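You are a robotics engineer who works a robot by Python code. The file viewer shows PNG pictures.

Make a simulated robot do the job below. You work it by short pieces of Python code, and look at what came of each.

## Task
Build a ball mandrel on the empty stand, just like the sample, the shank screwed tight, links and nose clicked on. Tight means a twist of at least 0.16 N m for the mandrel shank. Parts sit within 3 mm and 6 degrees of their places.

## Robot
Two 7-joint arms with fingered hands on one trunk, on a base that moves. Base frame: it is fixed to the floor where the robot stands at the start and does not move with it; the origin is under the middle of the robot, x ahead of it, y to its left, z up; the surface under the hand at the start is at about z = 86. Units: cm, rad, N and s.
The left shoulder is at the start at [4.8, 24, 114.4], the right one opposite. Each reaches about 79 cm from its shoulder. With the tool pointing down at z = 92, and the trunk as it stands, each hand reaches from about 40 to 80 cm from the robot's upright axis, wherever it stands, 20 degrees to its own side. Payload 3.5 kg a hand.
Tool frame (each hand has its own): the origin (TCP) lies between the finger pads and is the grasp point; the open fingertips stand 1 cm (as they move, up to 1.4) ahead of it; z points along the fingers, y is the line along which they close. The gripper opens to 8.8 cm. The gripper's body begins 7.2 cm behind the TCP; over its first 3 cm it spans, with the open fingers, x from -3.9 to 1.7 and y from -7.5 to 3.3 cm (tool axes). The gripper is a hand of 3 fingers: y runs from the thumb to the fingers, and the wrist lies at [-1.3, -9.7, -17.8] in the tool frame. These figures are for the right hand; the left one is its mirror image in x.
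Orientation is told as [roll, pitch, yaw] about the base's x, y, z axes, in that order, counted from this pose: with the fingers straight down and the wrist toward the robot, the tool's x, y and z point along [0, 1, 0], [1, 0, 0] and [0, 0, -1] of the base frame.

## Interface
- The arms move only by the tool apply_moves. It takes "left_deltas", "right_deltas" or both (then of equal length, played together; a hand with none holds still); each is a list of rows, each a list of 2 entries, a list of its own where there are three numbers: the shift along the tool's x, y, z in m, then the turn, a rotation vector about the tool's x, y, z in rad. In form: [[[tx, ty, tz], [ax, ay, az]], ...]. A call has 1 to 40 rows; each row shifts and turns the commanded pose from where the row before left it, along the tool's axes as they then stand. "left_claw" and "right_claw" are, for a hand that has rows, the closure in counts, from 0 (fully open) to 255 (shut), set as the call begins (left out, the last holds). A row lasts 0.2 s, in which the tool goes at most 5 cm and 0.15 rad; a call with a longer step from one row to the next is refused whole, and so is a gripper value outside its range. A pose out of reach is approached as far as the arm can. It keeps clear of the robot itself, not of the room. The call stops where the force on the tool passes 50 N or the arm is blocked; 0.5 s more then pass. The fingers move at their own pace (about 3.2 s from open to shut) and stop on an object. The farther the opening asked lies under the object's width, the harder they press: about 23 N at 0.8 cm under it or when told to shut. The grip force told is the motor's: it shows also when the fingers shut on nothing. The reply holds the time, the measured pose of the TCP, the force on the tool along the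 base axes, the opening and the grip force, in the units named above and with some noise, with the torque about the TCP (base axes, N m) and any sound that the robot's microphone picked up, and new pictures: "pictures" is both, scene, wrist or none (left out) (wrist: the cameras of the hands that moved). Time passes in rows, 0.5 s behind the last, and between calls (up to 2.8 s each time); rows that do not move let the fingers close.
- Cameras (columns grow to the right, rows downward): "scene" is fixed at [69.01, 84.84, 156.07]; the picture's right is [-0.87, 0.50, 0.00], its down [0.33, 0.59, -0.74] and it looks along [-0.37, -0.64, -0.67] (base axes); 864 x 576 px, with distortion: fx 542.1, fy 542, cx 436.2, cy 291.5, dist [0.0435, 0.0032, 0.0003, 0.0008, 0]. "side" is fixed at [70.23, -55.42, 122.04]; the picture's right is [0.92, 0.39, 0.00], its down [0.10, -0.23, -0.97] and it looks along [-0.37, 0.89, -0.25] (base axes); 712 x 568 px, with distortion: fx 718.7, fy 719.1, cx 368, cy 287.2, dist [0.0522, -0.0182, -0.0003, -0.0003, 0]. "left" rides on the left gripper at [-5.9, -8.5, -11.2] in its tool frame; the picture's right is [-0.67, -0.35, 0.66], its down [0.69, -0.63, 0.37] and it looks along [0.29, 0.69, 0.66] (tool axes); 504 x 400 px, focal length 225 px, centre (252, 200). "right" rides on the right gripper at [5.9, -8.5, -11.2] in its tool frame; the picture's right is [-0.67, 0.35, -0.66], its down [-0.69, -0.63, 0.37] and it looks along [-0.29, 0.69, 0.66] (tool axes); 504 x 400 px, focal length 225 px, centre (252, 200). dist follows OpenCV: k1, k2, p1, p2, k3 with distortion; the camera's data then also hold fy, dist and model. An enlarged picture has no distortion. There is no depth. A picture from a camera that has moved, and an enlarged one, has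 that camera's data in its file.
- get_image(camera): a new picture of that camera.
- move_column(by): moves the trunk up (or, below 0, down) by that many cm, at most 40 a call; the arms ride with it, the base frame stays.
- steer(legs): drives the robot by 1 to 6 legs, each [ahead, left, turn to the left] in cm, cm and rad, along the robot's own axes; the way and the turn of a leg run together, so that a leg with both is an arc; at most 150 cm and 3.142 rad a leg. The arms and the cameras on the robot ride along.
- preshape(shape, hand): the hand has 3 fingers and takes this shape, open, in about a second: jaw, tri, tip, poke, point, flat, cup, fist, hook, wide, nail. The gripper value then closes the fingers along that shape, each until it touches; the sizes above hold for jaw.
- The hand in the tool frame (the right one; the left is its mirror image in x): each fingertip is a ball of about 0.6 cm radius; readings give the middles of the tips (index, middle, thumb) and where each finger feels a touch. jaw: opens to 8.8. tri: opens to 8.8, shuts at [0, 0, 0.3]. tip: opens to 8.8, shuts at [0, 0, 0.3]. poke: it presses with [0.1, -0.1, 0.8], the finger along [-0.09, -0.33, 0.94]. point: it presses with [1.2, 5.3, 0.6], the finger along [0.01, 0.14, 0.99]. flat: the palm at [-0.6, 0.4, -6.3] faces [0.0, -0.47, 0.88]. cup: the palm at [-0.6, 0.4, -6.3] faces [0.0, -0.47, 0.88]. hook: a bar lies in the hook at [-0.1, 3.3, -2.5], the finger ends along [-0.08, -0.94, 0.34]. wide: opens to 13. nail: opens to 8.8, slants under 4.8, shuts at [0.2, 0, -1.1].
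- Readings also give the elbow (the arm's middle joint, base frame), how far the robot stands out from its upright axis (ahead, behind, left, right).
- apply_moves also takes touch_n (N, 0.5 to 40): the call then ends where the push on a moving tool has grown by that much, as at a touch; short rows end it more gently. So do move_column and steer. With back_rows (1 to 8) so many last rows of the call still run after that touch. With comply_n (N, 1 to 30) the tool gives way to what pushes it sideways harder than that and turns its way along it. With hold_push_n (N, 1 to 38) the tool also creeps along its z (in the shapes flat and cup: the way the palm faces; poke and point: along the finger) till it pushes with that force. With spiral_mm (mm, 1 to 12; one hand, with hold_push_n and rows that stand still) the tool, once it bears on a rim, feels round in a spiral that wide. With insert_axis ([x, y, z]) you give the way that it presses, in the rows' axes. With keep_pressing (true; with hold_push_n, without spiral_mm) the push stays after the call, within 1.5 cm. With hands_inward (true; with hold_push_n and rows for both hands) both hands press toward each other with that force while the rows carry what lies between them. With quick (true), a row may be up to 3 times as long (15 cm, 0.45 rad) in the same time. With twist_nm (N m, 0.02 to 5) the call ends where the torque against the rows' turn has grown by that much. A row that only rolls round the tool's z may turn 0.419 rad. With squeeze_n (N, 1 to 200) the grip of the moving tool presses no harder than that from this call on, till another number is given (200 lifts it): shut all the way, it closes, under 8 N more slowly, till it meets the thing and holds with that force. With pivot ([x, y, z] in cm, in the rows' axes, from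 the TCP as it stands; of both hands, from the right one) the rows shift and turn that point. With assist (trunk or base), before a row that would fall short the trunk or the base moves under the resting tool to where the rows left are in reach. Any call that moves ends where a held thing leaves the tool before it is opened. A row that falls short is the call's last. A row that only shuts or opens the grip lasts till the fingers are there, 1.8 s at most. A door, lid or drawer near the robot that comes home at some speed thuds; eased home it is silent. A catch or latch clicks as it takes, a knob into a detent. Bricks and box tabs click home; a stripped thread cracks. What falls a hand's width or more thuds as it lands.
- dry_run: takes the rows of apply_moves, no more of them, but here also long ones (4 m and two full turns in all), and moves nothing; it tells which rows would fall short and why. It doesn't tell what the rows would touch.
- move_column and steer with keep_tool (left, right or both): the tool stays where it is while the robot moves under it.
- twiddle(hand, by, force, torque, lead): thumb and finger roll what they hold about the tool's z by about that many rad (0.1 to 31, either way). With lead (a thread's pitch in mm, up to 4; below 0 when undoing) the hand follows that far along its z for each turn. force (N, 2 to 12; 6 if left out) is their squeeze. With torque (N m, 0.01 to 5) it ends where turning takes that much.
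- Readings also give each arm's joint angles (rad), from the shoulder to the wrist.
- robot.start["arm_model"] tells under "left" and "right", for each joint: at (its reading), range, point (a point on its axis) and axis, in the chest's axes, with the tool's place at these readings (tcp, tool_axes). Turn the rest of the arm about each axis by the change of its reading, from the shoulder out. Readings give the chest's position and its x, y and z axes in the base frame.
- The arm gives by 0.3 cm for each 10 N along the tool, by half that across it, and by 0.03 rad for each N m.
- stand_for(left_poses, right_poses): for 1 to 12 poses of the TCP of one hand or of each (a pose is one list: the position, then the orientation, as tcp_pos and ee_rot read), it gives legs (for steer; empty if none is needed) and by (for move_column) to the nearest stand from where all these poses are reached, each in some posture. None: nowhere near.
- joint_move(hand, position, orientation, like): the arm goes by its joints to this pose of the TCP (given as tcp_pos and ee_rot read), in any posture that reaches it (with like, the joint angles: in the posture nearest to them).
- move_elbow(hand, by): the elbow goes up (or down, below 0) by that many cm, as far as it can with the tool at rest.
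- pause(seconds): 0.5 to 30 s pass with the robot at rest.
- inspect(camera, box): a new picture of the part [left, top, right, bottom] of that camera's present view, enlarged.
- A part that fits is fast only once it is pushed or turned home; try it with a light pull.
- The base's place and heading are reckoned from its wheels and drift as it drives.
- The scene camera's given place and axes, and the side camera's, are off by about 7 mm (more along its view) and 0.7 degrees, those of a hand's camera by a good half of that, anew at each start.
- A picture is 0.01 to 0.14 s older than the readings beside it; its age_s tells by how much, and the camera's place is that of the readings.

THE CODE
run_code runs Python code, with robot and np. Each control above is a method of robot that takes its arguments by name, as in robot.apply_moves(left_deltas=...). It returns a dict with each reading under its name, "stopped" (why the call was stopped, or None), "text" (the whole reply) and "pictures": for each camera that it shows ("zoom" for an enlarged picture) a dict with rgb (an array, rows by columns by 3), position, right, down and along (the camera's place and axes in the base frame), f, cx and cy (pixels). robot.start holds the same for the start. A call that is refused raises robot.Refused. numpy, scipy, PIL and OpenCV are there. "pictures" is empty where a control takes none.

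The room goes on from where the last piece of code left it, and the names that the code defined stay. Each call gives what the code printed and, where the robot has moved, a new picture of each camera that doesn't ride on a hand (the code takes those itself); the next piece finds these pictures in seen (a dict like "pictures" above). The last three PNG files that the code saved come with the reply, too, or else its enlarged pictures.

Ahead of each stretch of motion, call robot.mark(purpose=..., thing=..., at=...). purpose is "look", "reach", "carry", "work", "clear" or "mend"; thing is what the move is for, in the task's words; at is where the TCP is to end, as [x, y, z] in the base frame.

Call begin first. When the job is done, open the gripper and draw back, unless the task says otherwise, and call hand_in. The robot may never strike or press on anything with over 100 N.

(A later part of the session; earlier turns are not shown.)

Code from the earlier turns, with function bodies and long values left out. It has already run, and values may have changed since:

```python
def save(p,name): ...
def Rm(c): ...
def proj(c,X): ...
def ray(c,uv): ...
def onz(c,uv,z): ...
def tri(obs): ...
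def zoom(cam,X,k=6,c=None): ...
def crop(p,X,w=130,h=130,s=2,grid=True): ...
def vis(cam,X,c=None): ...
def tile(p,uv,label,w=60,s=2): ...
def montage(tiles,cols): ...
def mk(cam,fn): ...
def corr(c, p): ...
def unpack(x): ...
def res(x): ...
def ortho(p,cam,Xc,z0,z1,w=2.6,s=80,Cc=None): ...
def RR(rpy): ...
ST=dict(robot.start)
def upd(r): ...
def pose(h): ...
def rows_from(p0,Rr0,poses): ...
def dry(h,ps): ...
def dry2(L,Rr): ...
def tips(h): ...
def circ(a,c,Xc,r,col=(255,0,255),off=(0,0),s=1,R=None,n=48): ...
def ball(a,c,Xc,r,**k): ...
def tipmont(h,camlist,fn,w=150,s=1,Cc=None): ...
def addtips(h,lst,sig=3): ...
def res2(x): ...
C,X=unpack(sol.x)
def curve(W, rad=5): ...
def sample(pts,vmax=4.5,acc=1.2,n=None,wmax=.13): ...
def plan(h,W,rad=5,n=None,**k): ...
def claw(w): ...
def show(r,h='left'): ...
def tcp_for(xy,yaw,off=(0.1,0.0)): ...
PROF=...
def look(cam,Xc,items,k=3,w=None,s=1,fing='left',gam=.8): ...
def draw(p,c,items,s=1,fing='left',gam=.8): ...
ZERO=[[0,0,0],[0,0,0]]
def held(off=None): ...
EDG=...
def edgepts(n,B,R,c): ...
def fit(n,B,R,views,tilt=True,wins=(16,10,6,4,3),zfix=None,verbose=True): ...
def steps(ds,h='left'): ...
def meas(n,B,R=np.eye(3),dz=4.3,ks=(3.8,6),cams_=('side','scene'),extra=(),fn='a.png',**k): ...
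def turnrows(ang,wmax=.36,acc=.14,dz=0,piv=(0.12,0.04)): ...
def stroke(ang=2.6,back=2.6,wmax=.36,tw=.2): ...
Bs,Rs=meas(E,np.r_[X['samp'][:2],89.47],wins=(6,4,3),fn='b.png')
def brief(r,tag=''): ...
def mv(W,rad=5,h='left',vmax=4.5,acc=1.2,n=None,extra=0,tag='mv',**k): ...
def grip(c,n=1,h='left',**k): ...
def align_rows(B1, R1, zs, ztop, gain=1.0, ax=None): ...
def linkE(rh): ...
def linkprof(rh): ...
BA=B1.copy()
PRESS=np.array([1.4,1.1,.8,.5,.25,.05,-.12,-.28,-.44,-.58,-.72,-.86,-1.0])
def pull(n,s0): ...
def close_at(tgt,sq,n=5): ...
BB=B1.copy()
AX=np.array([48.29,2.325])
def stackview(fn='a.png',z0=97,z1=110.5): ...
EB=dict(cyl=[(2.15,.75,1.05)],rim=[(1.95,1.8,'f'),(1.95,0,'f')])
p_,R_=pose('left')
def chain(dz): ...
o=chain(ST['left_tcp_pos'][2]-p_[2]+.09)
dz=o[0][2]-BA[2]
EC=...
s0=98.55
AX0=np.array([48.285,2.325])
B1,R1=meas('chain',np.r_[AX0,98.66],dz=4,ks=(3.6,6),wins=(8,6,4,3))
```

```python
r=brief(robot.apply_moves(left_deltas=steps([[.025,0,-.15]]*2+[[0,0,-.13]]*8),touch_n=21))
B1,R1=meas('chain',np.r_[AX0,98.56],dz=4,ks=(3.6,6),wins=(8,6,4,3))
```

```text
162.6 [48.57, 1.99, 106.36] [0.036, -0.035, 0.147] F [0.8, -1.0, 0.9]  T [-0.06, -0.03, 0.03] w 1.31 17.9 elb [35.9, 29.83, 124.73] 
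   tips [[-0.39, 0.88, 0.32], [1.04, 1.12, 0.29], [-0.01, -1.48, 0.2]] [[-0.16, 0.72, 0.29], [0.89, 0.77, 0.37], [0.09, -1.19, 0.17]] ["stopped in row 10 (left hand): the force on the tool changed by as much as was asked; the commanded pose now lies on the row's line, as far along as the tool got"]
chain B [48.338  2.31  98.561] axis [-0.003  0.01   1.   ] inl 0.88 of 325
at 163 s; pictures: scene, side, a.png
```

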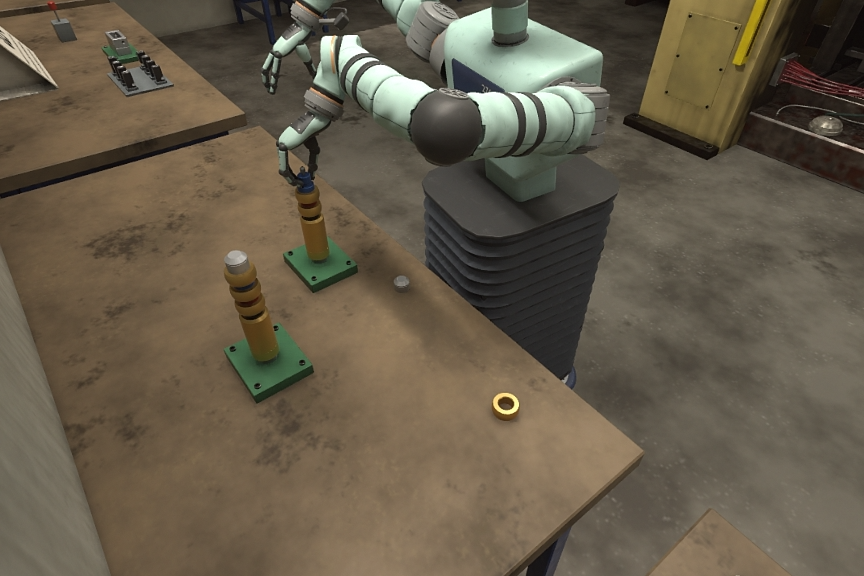

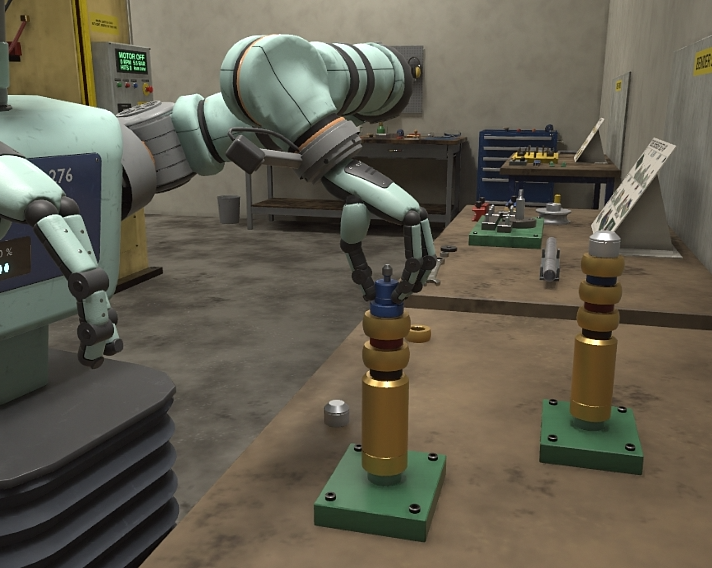

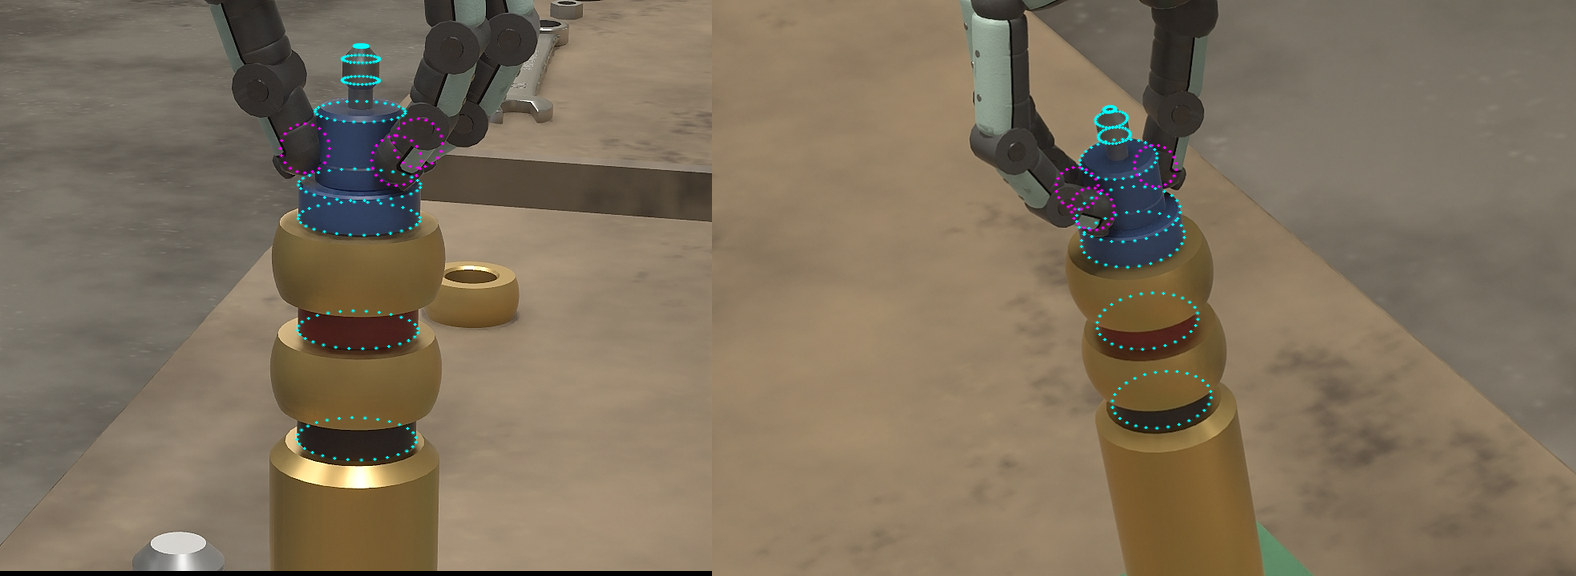

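```python
r=brief(robot.apply_moves(left_deltas=steps([[-.01,-.03,.13]]*2+[[0,0,.13]]*3),touch_n=8))
B1,R1=meas('chain',np.r_[AX0,98.56+max(0,ST['left_tcp_pos'][2]-106.45)],dz=4,ks=(3.6,6),wins=(12,8,6,4,3))
```

```text
164.0 [48.55, 2.01, 106.69] [0.039, -0.024, 0.153] F [0.3, -0.3, -5.2]  T [-0.02, -0.04, 0.0] w 1.3 18.3 elb [35.53, 29.64, 125.49] 
   tips [[-0.34, 1.05, 0.33], [0.98, 1.18, 0.49], [0.09, -1.44, 0.22]] [[-0.19, 0.72, 0.31], [0.84, 0.87, 0.38], [0.03, -1.2, 0.22]] []
chain B [48.281  2.251 98.931] axis [-0.005  0.018  1.   ] inl 0.85 of 339
at 164 s; pictures: scene, side, a.png
```

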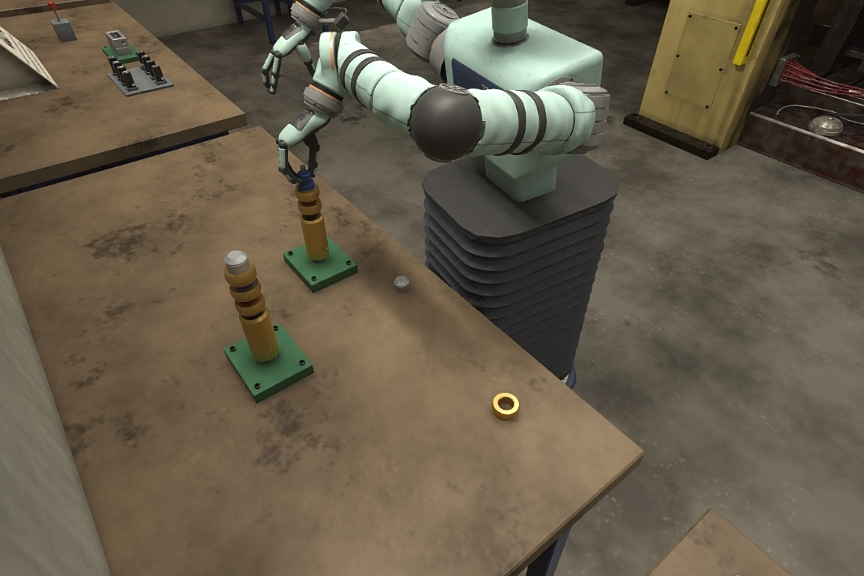

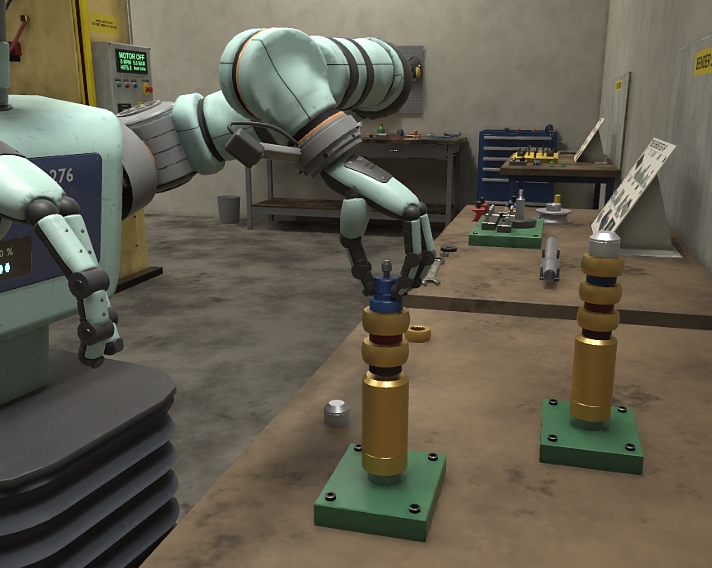

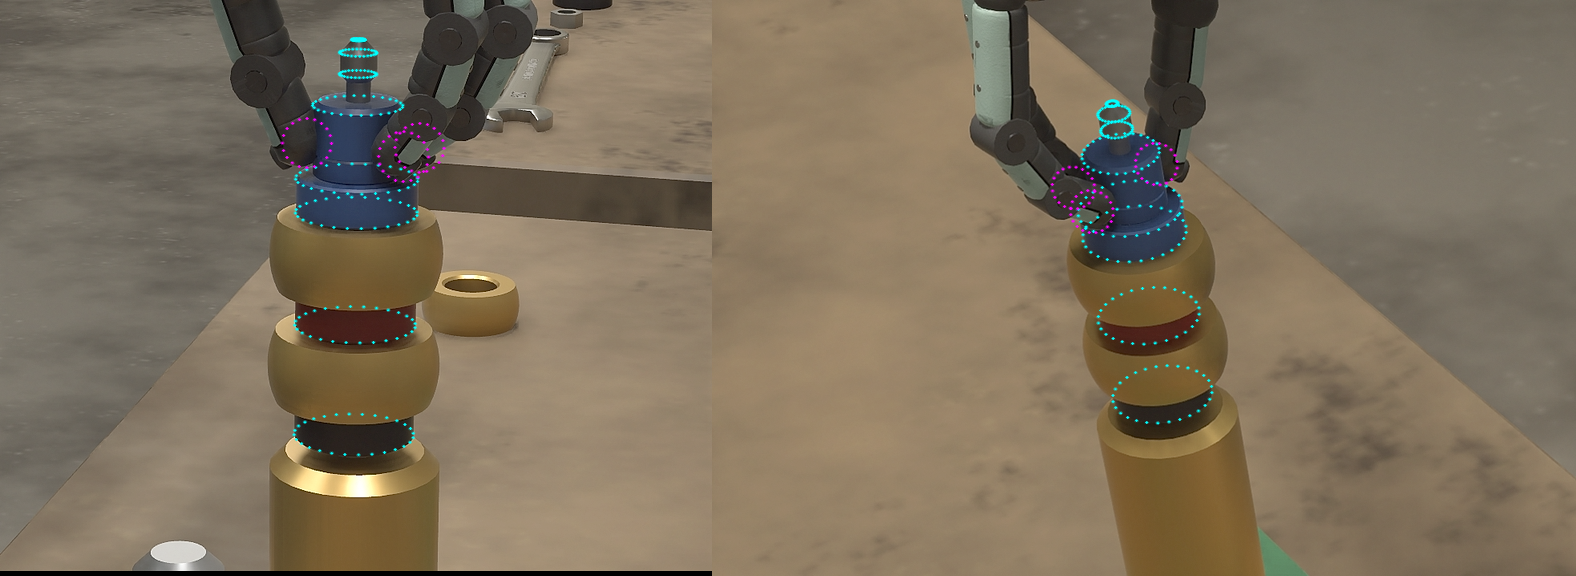

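```python
p_,R_=pose('left')
robot.mark(purpose='mend',thing='black link',at=[*map(float,p_+[0,0,3.8])])
r=brief(robot.apply_moves(left_deltas=steps([[0,0,z] for z in (.25,.55,.8,.9,.75,.4,.15)])))
B1,R1=meas('chain',B1+[0,0,ST['left_tcp_pos'][2]-p_[2]],R1,dz=3,ks=(3.2,6),wins=(16,12,8,6,4,3))
```

```text
166.0 [48.54, 2.01, 110.66] [0.039, -0.024, 0.153] F [-1.3, -0.5, -5.3]  T [-0.01, 0.01, -0.01] w 1.06 17.9 elb [34.99, 29.63, 127.7] 
   tips [[-0.55, 0.92, 0.26], [0.96, 1.27, 0.45], [0.09, -1.44, 0.22]] [[-0.24, 0.67, 0.33], [0.84, 0.87, 0.44], [0.19, -1.2, 0.3]] []
chain B [ 48.298   2.215 102.692] axis [-0.003  0.019  1.   ] inl 0.80 of 337
at 166 s; pictures: scene, side, a.png
```

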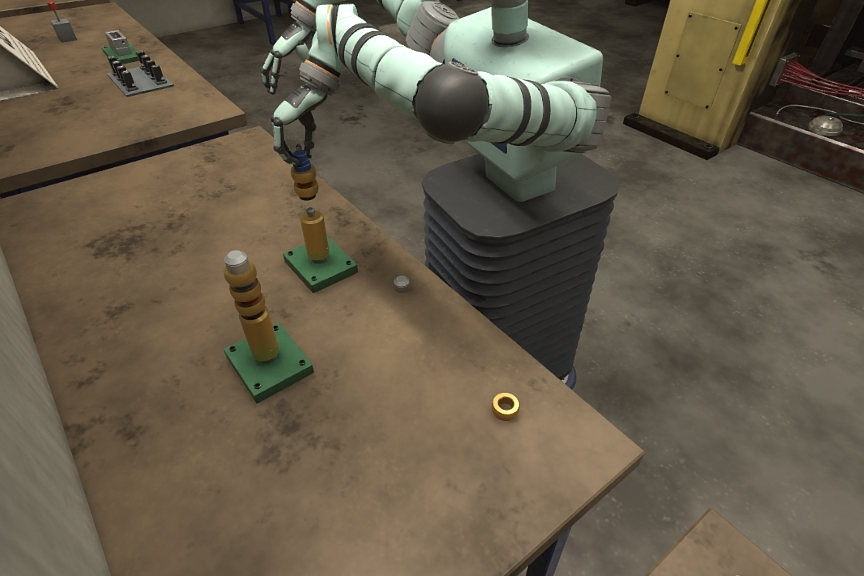

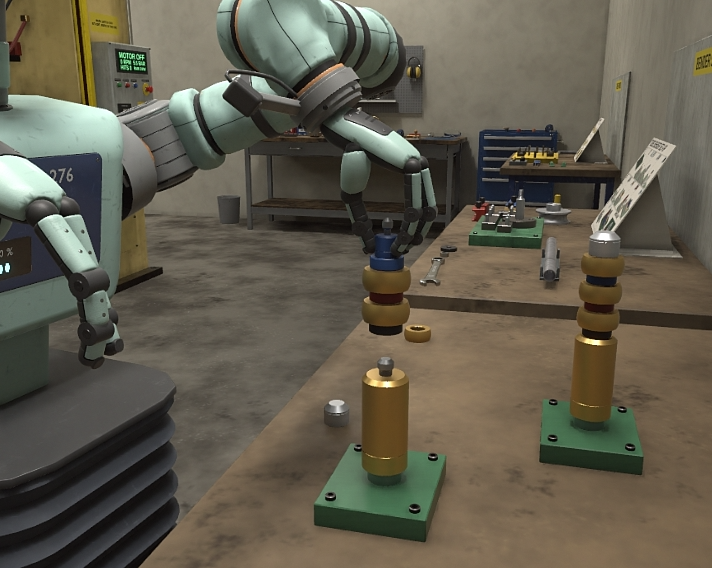

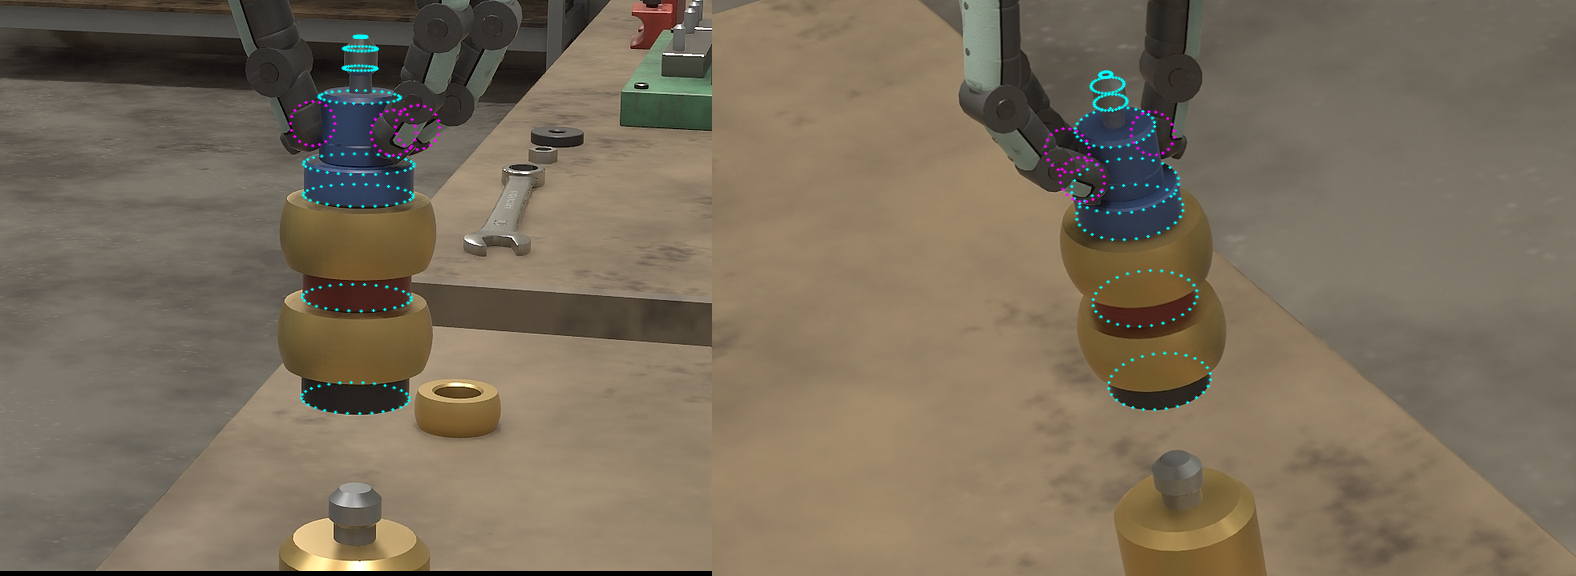

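```python
robot.mark(purpose='mend',thing='black link',at=[48.5,2.0,106.3])
r=brief(robot.apply_moves(left_deltas=align_rows(B1,R1,s0+np.r_[2.7,2.2,1.75,PRESS,-1.13,-1.26,-1.39,-1.5],s0+3.2,ax=AX0+[-.03,-.04],gain=.7),touch_n=27))
B1,R1=meas('chain',np.r_[AX0,98.56],dz=4,ks=(3.6,6),wins=(8,6,4,3))
```

```text
171.1 [48.62, 1.87, 106.37] [0.052, -0.034, 0.153] F [1.9, -0.4, 1.7]  T [-0.01, -0.01, 0.0] w 1.18 18.2 elb [36.02, 29.65, 125.2] 
   tips [[-0.55, 0.92, 0.26], [0.96, 1.27, 0.45], [-0.03, -1.49, 0.21]] [[-0.29, 0.68, 0.38], [0.86, 0.88, 0.4], [0.07, -1.17, 0.28]] ["stopped in row 22 (left hand): the force on the tool changed by as much as was asked; the commanded pose now lies on the row's line, as far along as the tool got"]
chain B [48.287  2.309 98.55 ] axis [-0.001 -0.     1.   ] inl 0.86 of 335
at 171 s; pictures: scene, side, a.png
```

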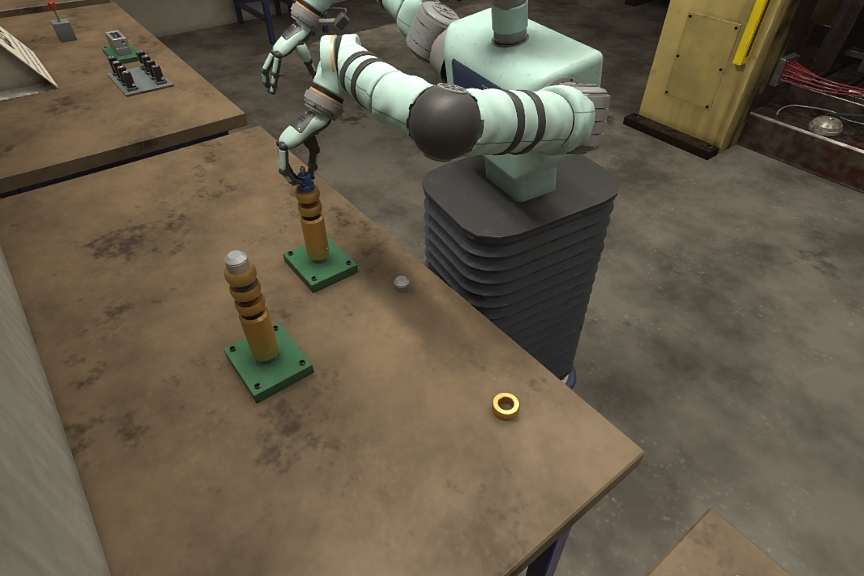

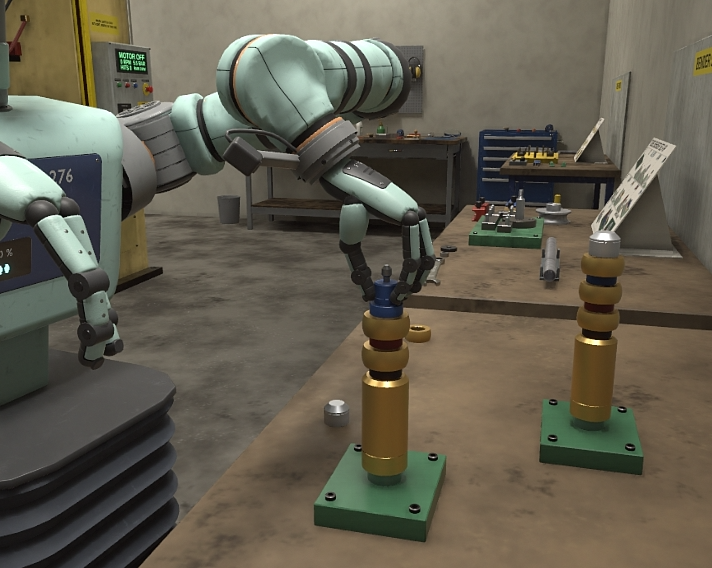

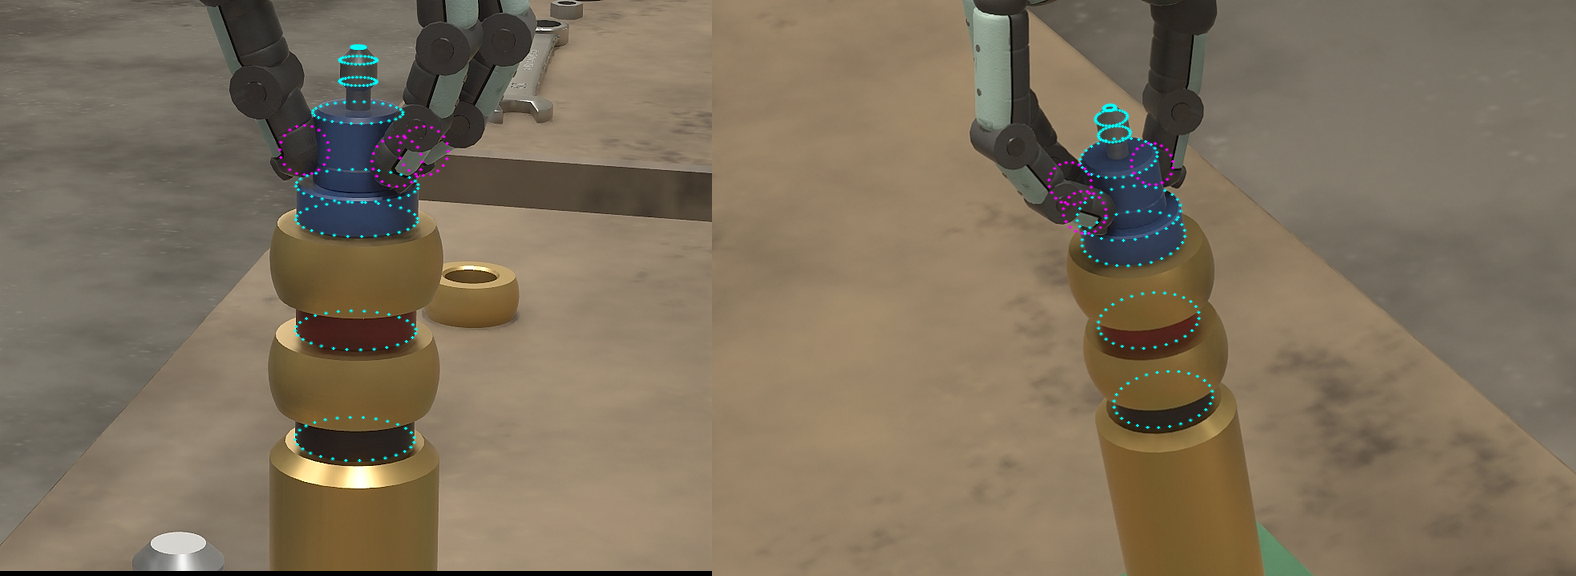

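```python
r=brief(robot.pause(seconds=0.6))
```

```text
171.7 [48.6, 1.87, 106.38] [0.049, -0.023, 0.153] F [1.6, -0.5, 0.0] [1.15, 0.2, 1.14] T [0.01, -0.03, 0.0] w 1.18 17.6 elb [36.02, 29.65, 125.2] 
   tips [[-0.57, 1.04, 0.4], [0.96, 1.27, 0.45], [-0.03, -1.49, 0.21]] [[-0.33, 0.72, 0.46], [0.8, 0.96, 0.31], [0.0, -1.23, 0.21]] []
at 172 s; pictures: scene, side
```

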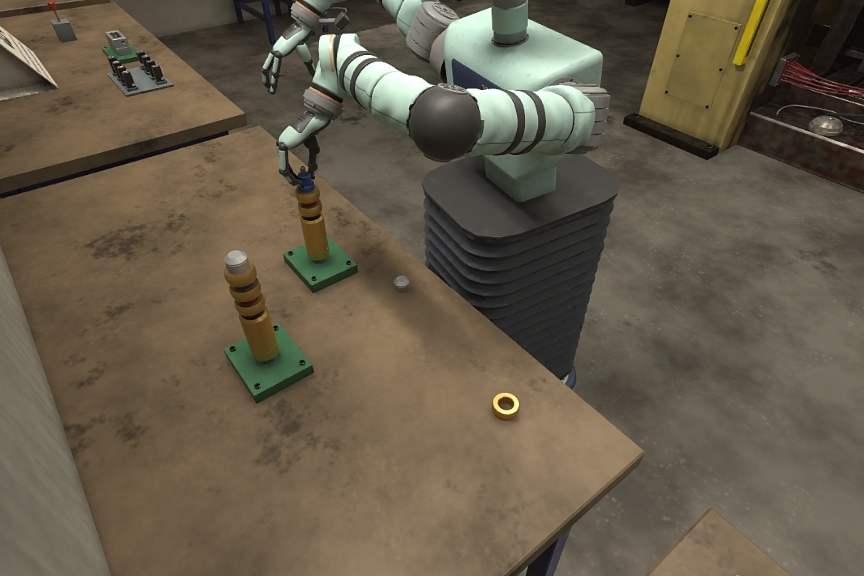

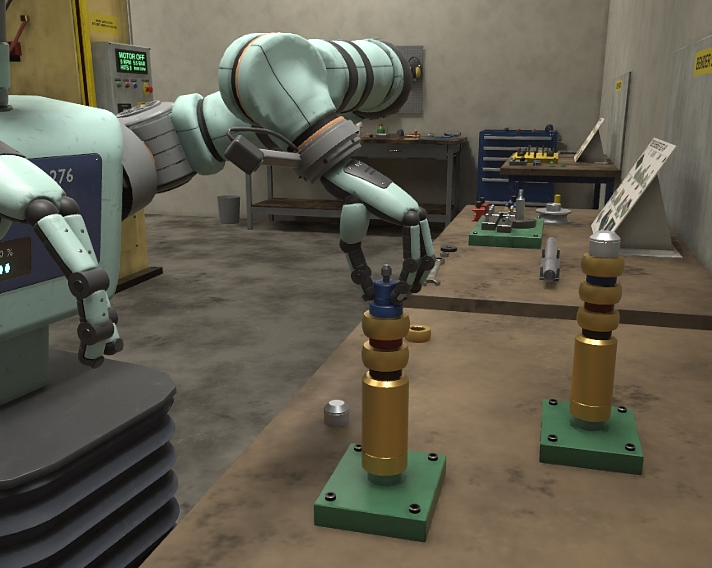

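```python
r=brief(robot.apply_moves(left_deltas=steps([[.02,0,.11]]*2+[[0,0,.11]]*2)+[ZERO]*2))
B1,R1=meas('chain',np.r_[AX0,98.6],dz=4,ks=(3.6,6),wins=(12,8,6,4,3))
```

```text
173.0 [48.45, 2.01, 106.64] [0.049, -0.022, 0.153] F [-0.4, 0.5, -4.8] [0.08, -0.03, -5.57] T [0.0, -0.03, 0.01] w 1.17 17.7 elb [35.78, 29.32, 125.25] 
   tips [[-0.57, 1.04, 0.4], [0.96, 1.27, 0.45], [-0.03, -1.49, 0.21]] [[-0.28, 0.75, 0.27], [0.81, 0.89, 0.37], [0.11, -1.14, 0.16]] []
chain B [48.249  2.299 98.728] axis [0.007 0.004 1.   ] inl 0.85 of 337
at 173 s; pictures: scene, side, a.png
```

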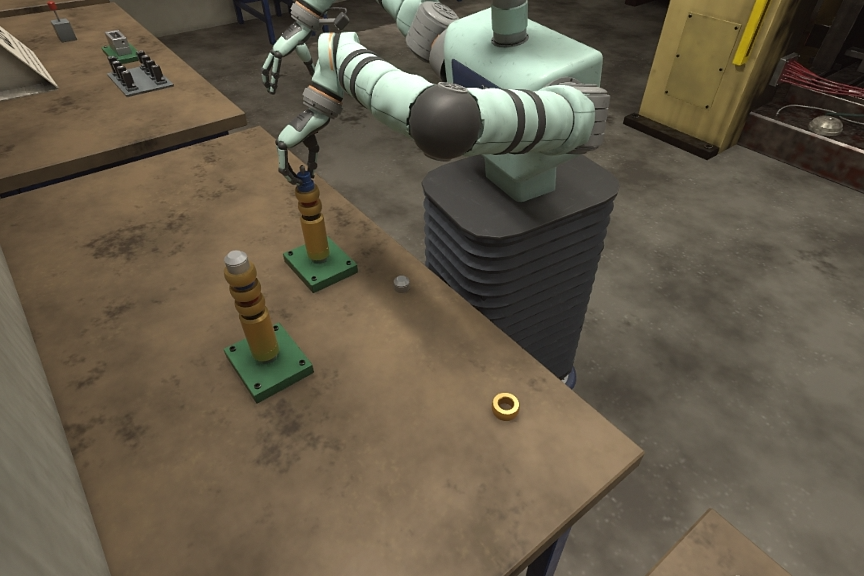

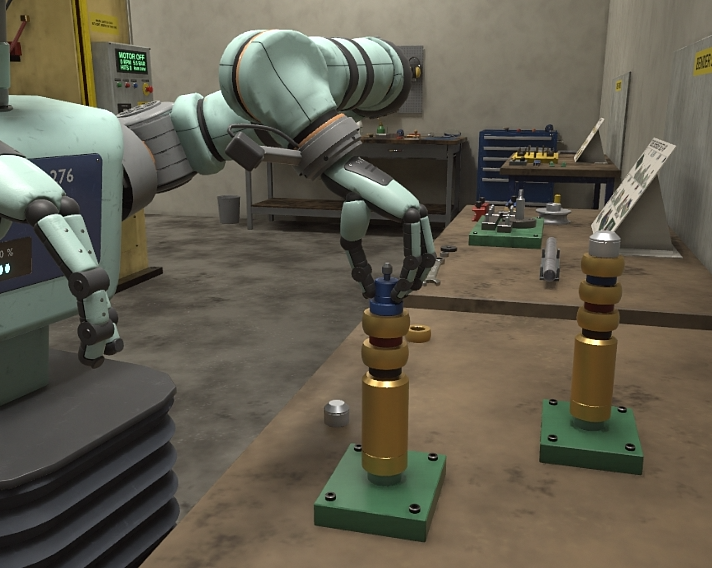

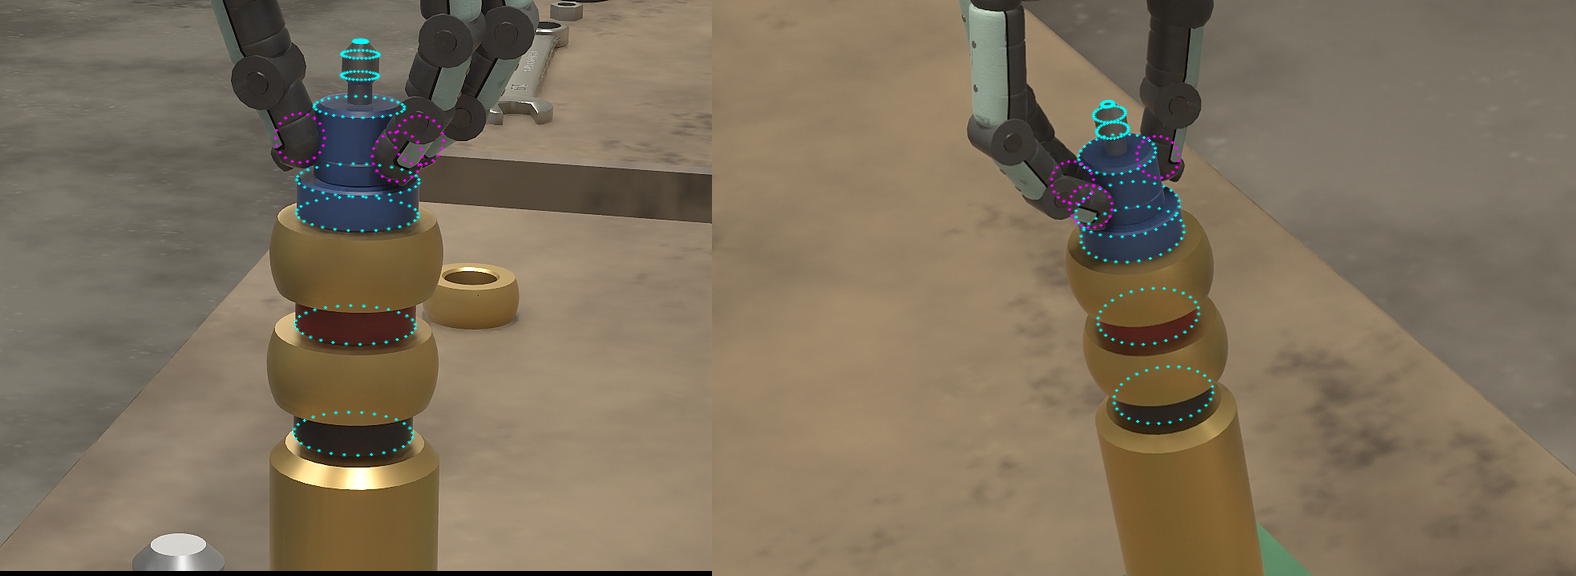

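```python
p_,R_=pose('left')
robot.mark(purpose='mend',thing='black link',at=[*map(float,p_+[0,0,2.8])])
r=brief(robot.apply_moves(left_deltas=steps([[0,0,z] for z in (.25,.55,.75,.7,.4,.15)])))
B1,R1=meas('chain',B1+[0,0,ST['left_tcp_pos'][2]-p_[2]],R1,dz=3,ks=(3.2,6),wins=(16,12,8,6,4,3),fn='b.png')
robot.mark(purpose='mend',thing='black link',at=[48.5,2.0,106.4])
r=brief(robot.apply_moves(left_deltas=align_rows(B1,R1,s0+np.r_[1.7,1.3,.9,.55,.3,.1,-.03,-.12],s0+2.1,ax=AX0,gain=.7)+[ZERO]*3))
B1,R1=meas('chain',np.r_[AX0,98.62],dz=4,ks=(3.6,6),wins=(8,6,4,3))
```

```text
174.4 [48.54, 1.89, 109.36] [0.05, -0.022, 0.154] F [-0.5, 0.7, -5.5]  T [-0.02, 0.02, -0.02] w 1.13 17.7 elb [35.37, 29.34, 127.27] 
   tips [[-0.57, 1.04, 0.4], [0.96, 1.27, 0.45], [-0.03, -1.49, 0.21]] [[-0.32, 0.77, 0.4], [0.78, 0.86, 0.42], [0.1, -1.15, 0.22]] []
chain B [ 48.193   2.265 101.468] axis [0.012 0.012 1.   ] inl 0.79 of 337
 177.1 [48.53, 1.89, 106.54] [0.056, -0.036, 0.154] F [-0.1, -0.8, -1.8] [0.23, 0.07, -2.79] T [0.0, -0.01, 0.0] w 1.14 18.2 elb [35.65, 29.22, 125.38] 
   tips [[-0.49, 0.95, 0.31], [0.96, 1.27, 0.45], [-0.03, -1.49, 0.21]] [[-0.31, 0.71, 0.27], [0.72, 0.86, 0.43], [0.12, -1.19, 0.35]] []
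chain B [48.285  2.308 98.661] axis [-0.004  0.002  1.   ] inl 0.88 of 339
at 177 s; pictures: scene, side, b.png, a.png
```

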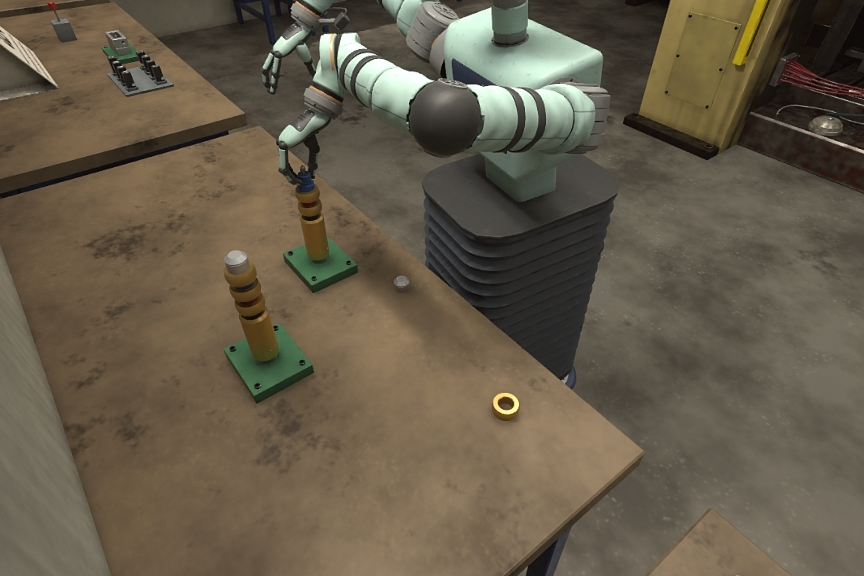

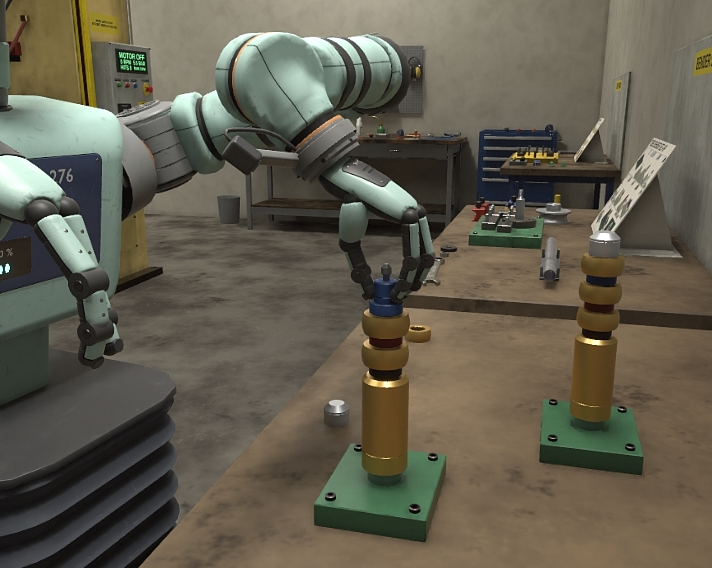

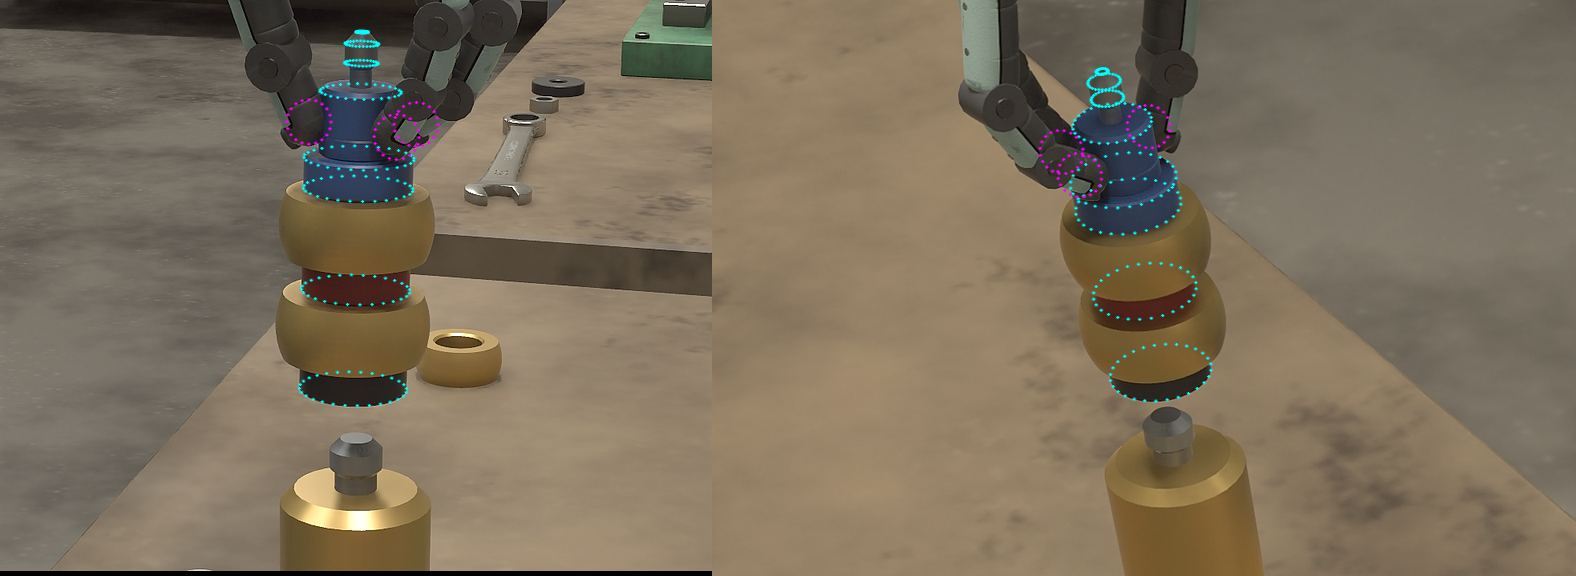

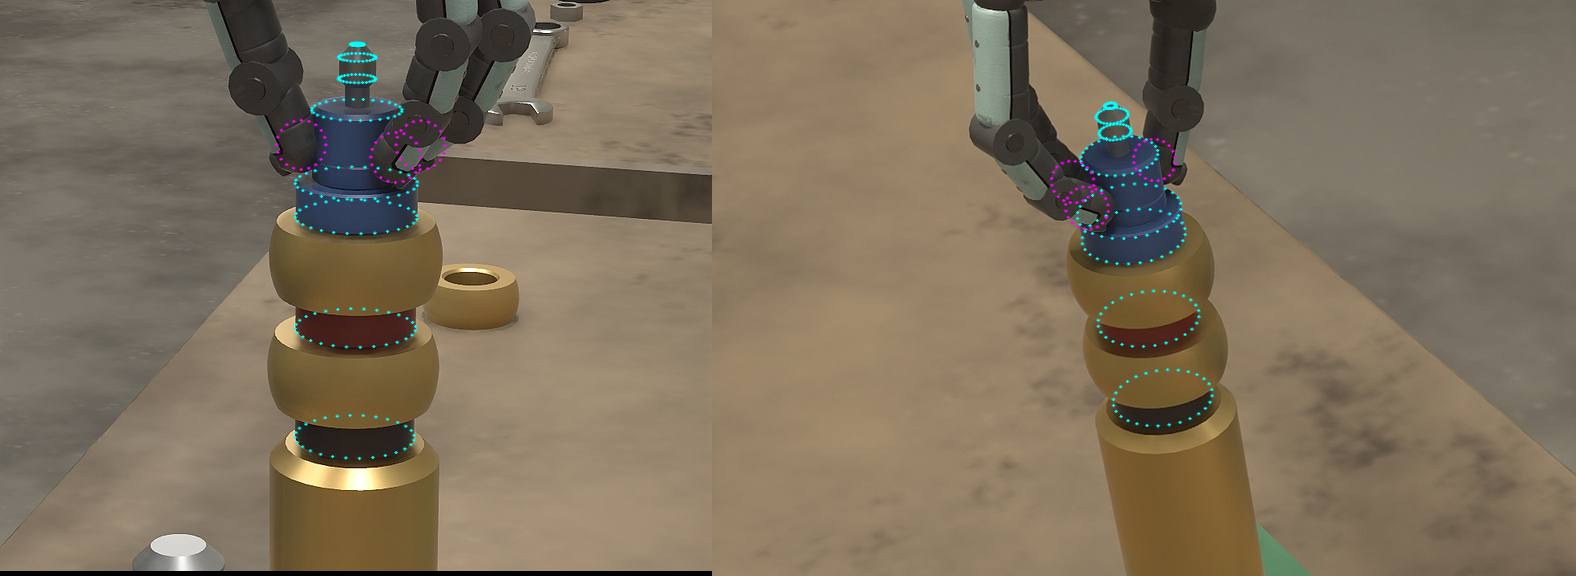

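```python
for i in range(6):
    F=np.array(ST['left_mean force']); d=np.r_[np.where(np.abs(F[:2])>.4,F[:2]*.035,0),-.2]
    r=brief(robot.apply_moves(left_deltas=steps([d/2,d/2])+[ZERO]*3))
    B1,R1=meas('chain',B1,dz=4,ks=(3.6,6),wins=(8,6,4,3))
    if 'heard' in r['text'] or B1[2]<98.565 or np.abs(ST['left_mean force'][:2]).max()>1.6: break
```

```text
178.2 [48.55, 1.94, 106.36] [0.056, -0.036, 0.154] F [1.4, -0.2, 1.4] [0.74, -0.7, 1.45] T [-0.03, -0.02, 0.0] w 1.14 17.6 elb [35.67, 29.19, 125.34] 
   tips [[-0.49, 0.95, 0.31], [0.96, 1.27, 0.45], [0.09, -1.49, 0.21]] [[-0.24, 0.7, 0.37], [0.79, 0.95, 0.43], [0.23, -1.13, 0.35]] ['heard: snap']
chain B [48.293  2.306 98.56 ] axis [-0.001  0.001  1.   ] inl 0.86 of 339
at 178 s; pictures: scene, side, a.png
```

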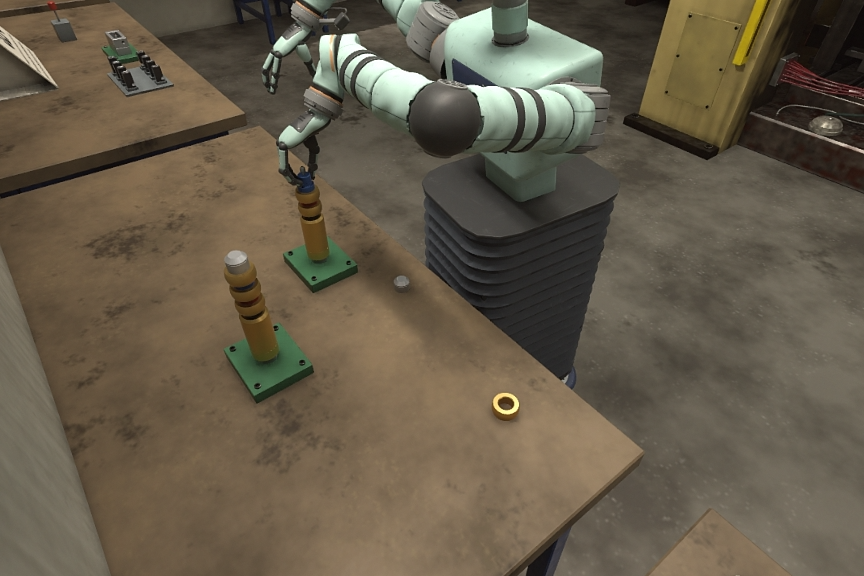

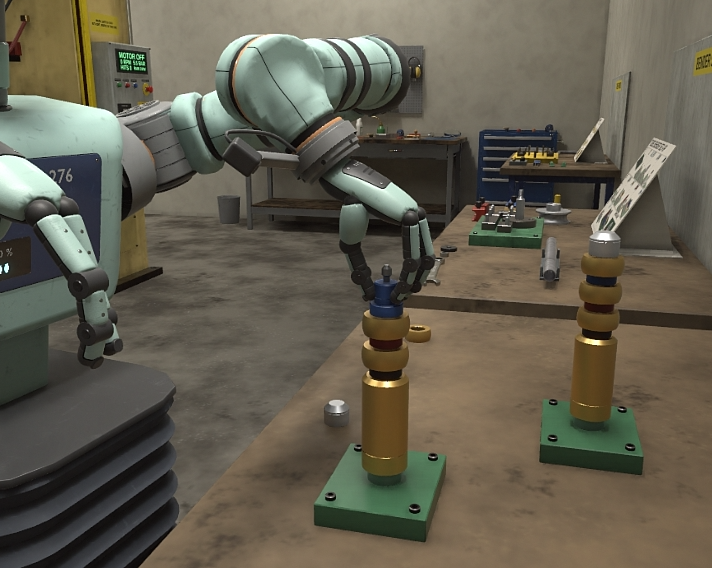

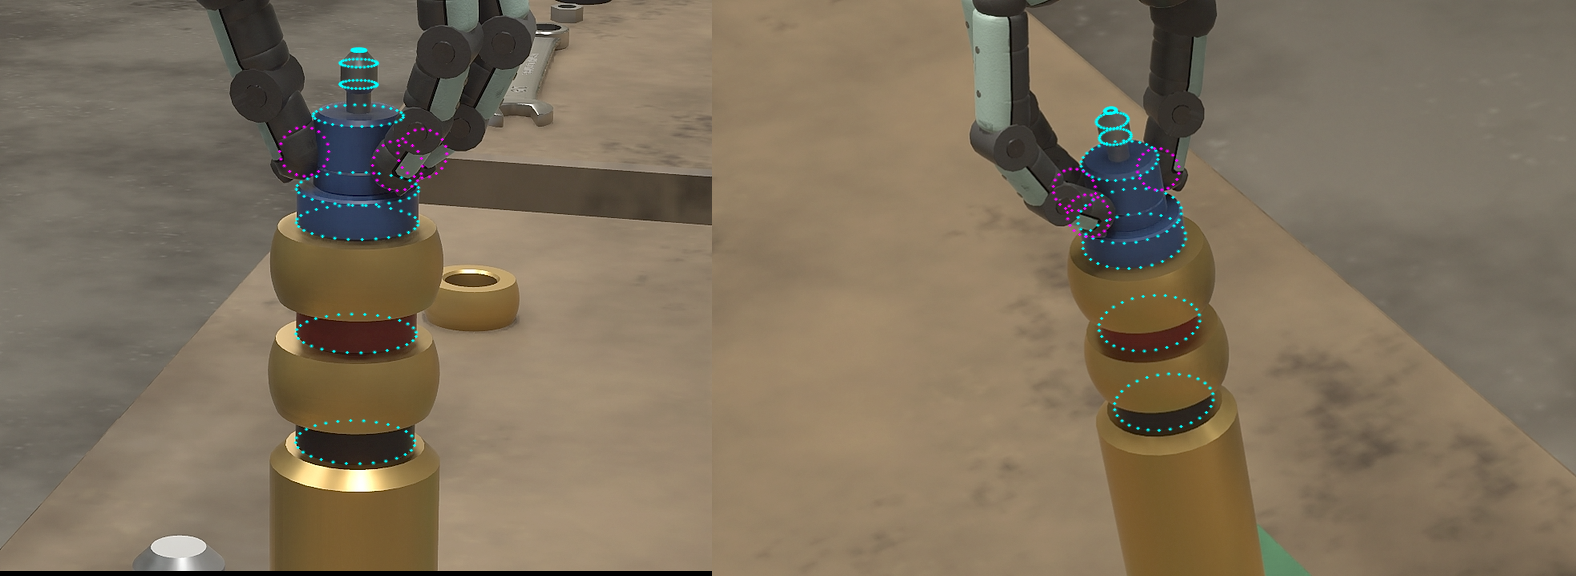

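```python
def fstep(dz,tag=''):
    F=np.array(ST['left_mean force']); d=np.r_[np.where(np.abs(F[:2])>.4,F[:2]*.03,0),dz]
    return brief(robot.apply_moves(left_deltas=steps([d/2,d/2])+[ZERO]*3),tag)
r=fstep(.24)
if 'heard' not in r['text'] and np.abs(ST['left_mean force'][:2]).max()<1.2:
    r=fstep(float(np.clip((ST['left_mean force'][2]+6.8)/21,.03,.25)))
B1,R1=meas('chain',B1,dz=4,ks=(3.6,6),wins=(8,6,4,3))
```

```text
179.3 [48.58, 1.93, 106.41] [0.057, -0.036, 0.152] F [-1.0, 0.5, -4.1] [-0.66, 0.67, -3.45] T [0.02, 0.03, 0.01] w 1.14 18.0 elb [35.51, 29.53, 125.22] 
   tips [[-0.49, 0.95, 0.31], [0.96, 1.27, 0.45], [0.09, -1.49, 0.21]] [[-0.34, 0.62, 0.31], [0.8, 0.9, 0.33], [0.09, -1.21, 0.31]] []
 180.4 [48.58, 1.85, 106.36] [0.057, -0.036, 0.152] F [-0.1, 0.3, -7.5] [-0.52, 0.72, -7.07] T [-0.05, -0.02, 0.0] w 1.14 17.5 elb [35.97, 29.26, 125.19] 
   tips [[-0.49, 0.95, 0.31], [0.96, 1.27, 0.45], [0.01, -1.44, 0.15]] [[-0.23, 0.64, 0.38], [0.81, 0.9, 0.38], [0.07, -1.17, 0.28]] []
chain B [48.292  2.301 98.564] axis [-0.     0.002  1.   ] inl 0.86 of 340
at 180 s; pictures: scene, side, a.png
```

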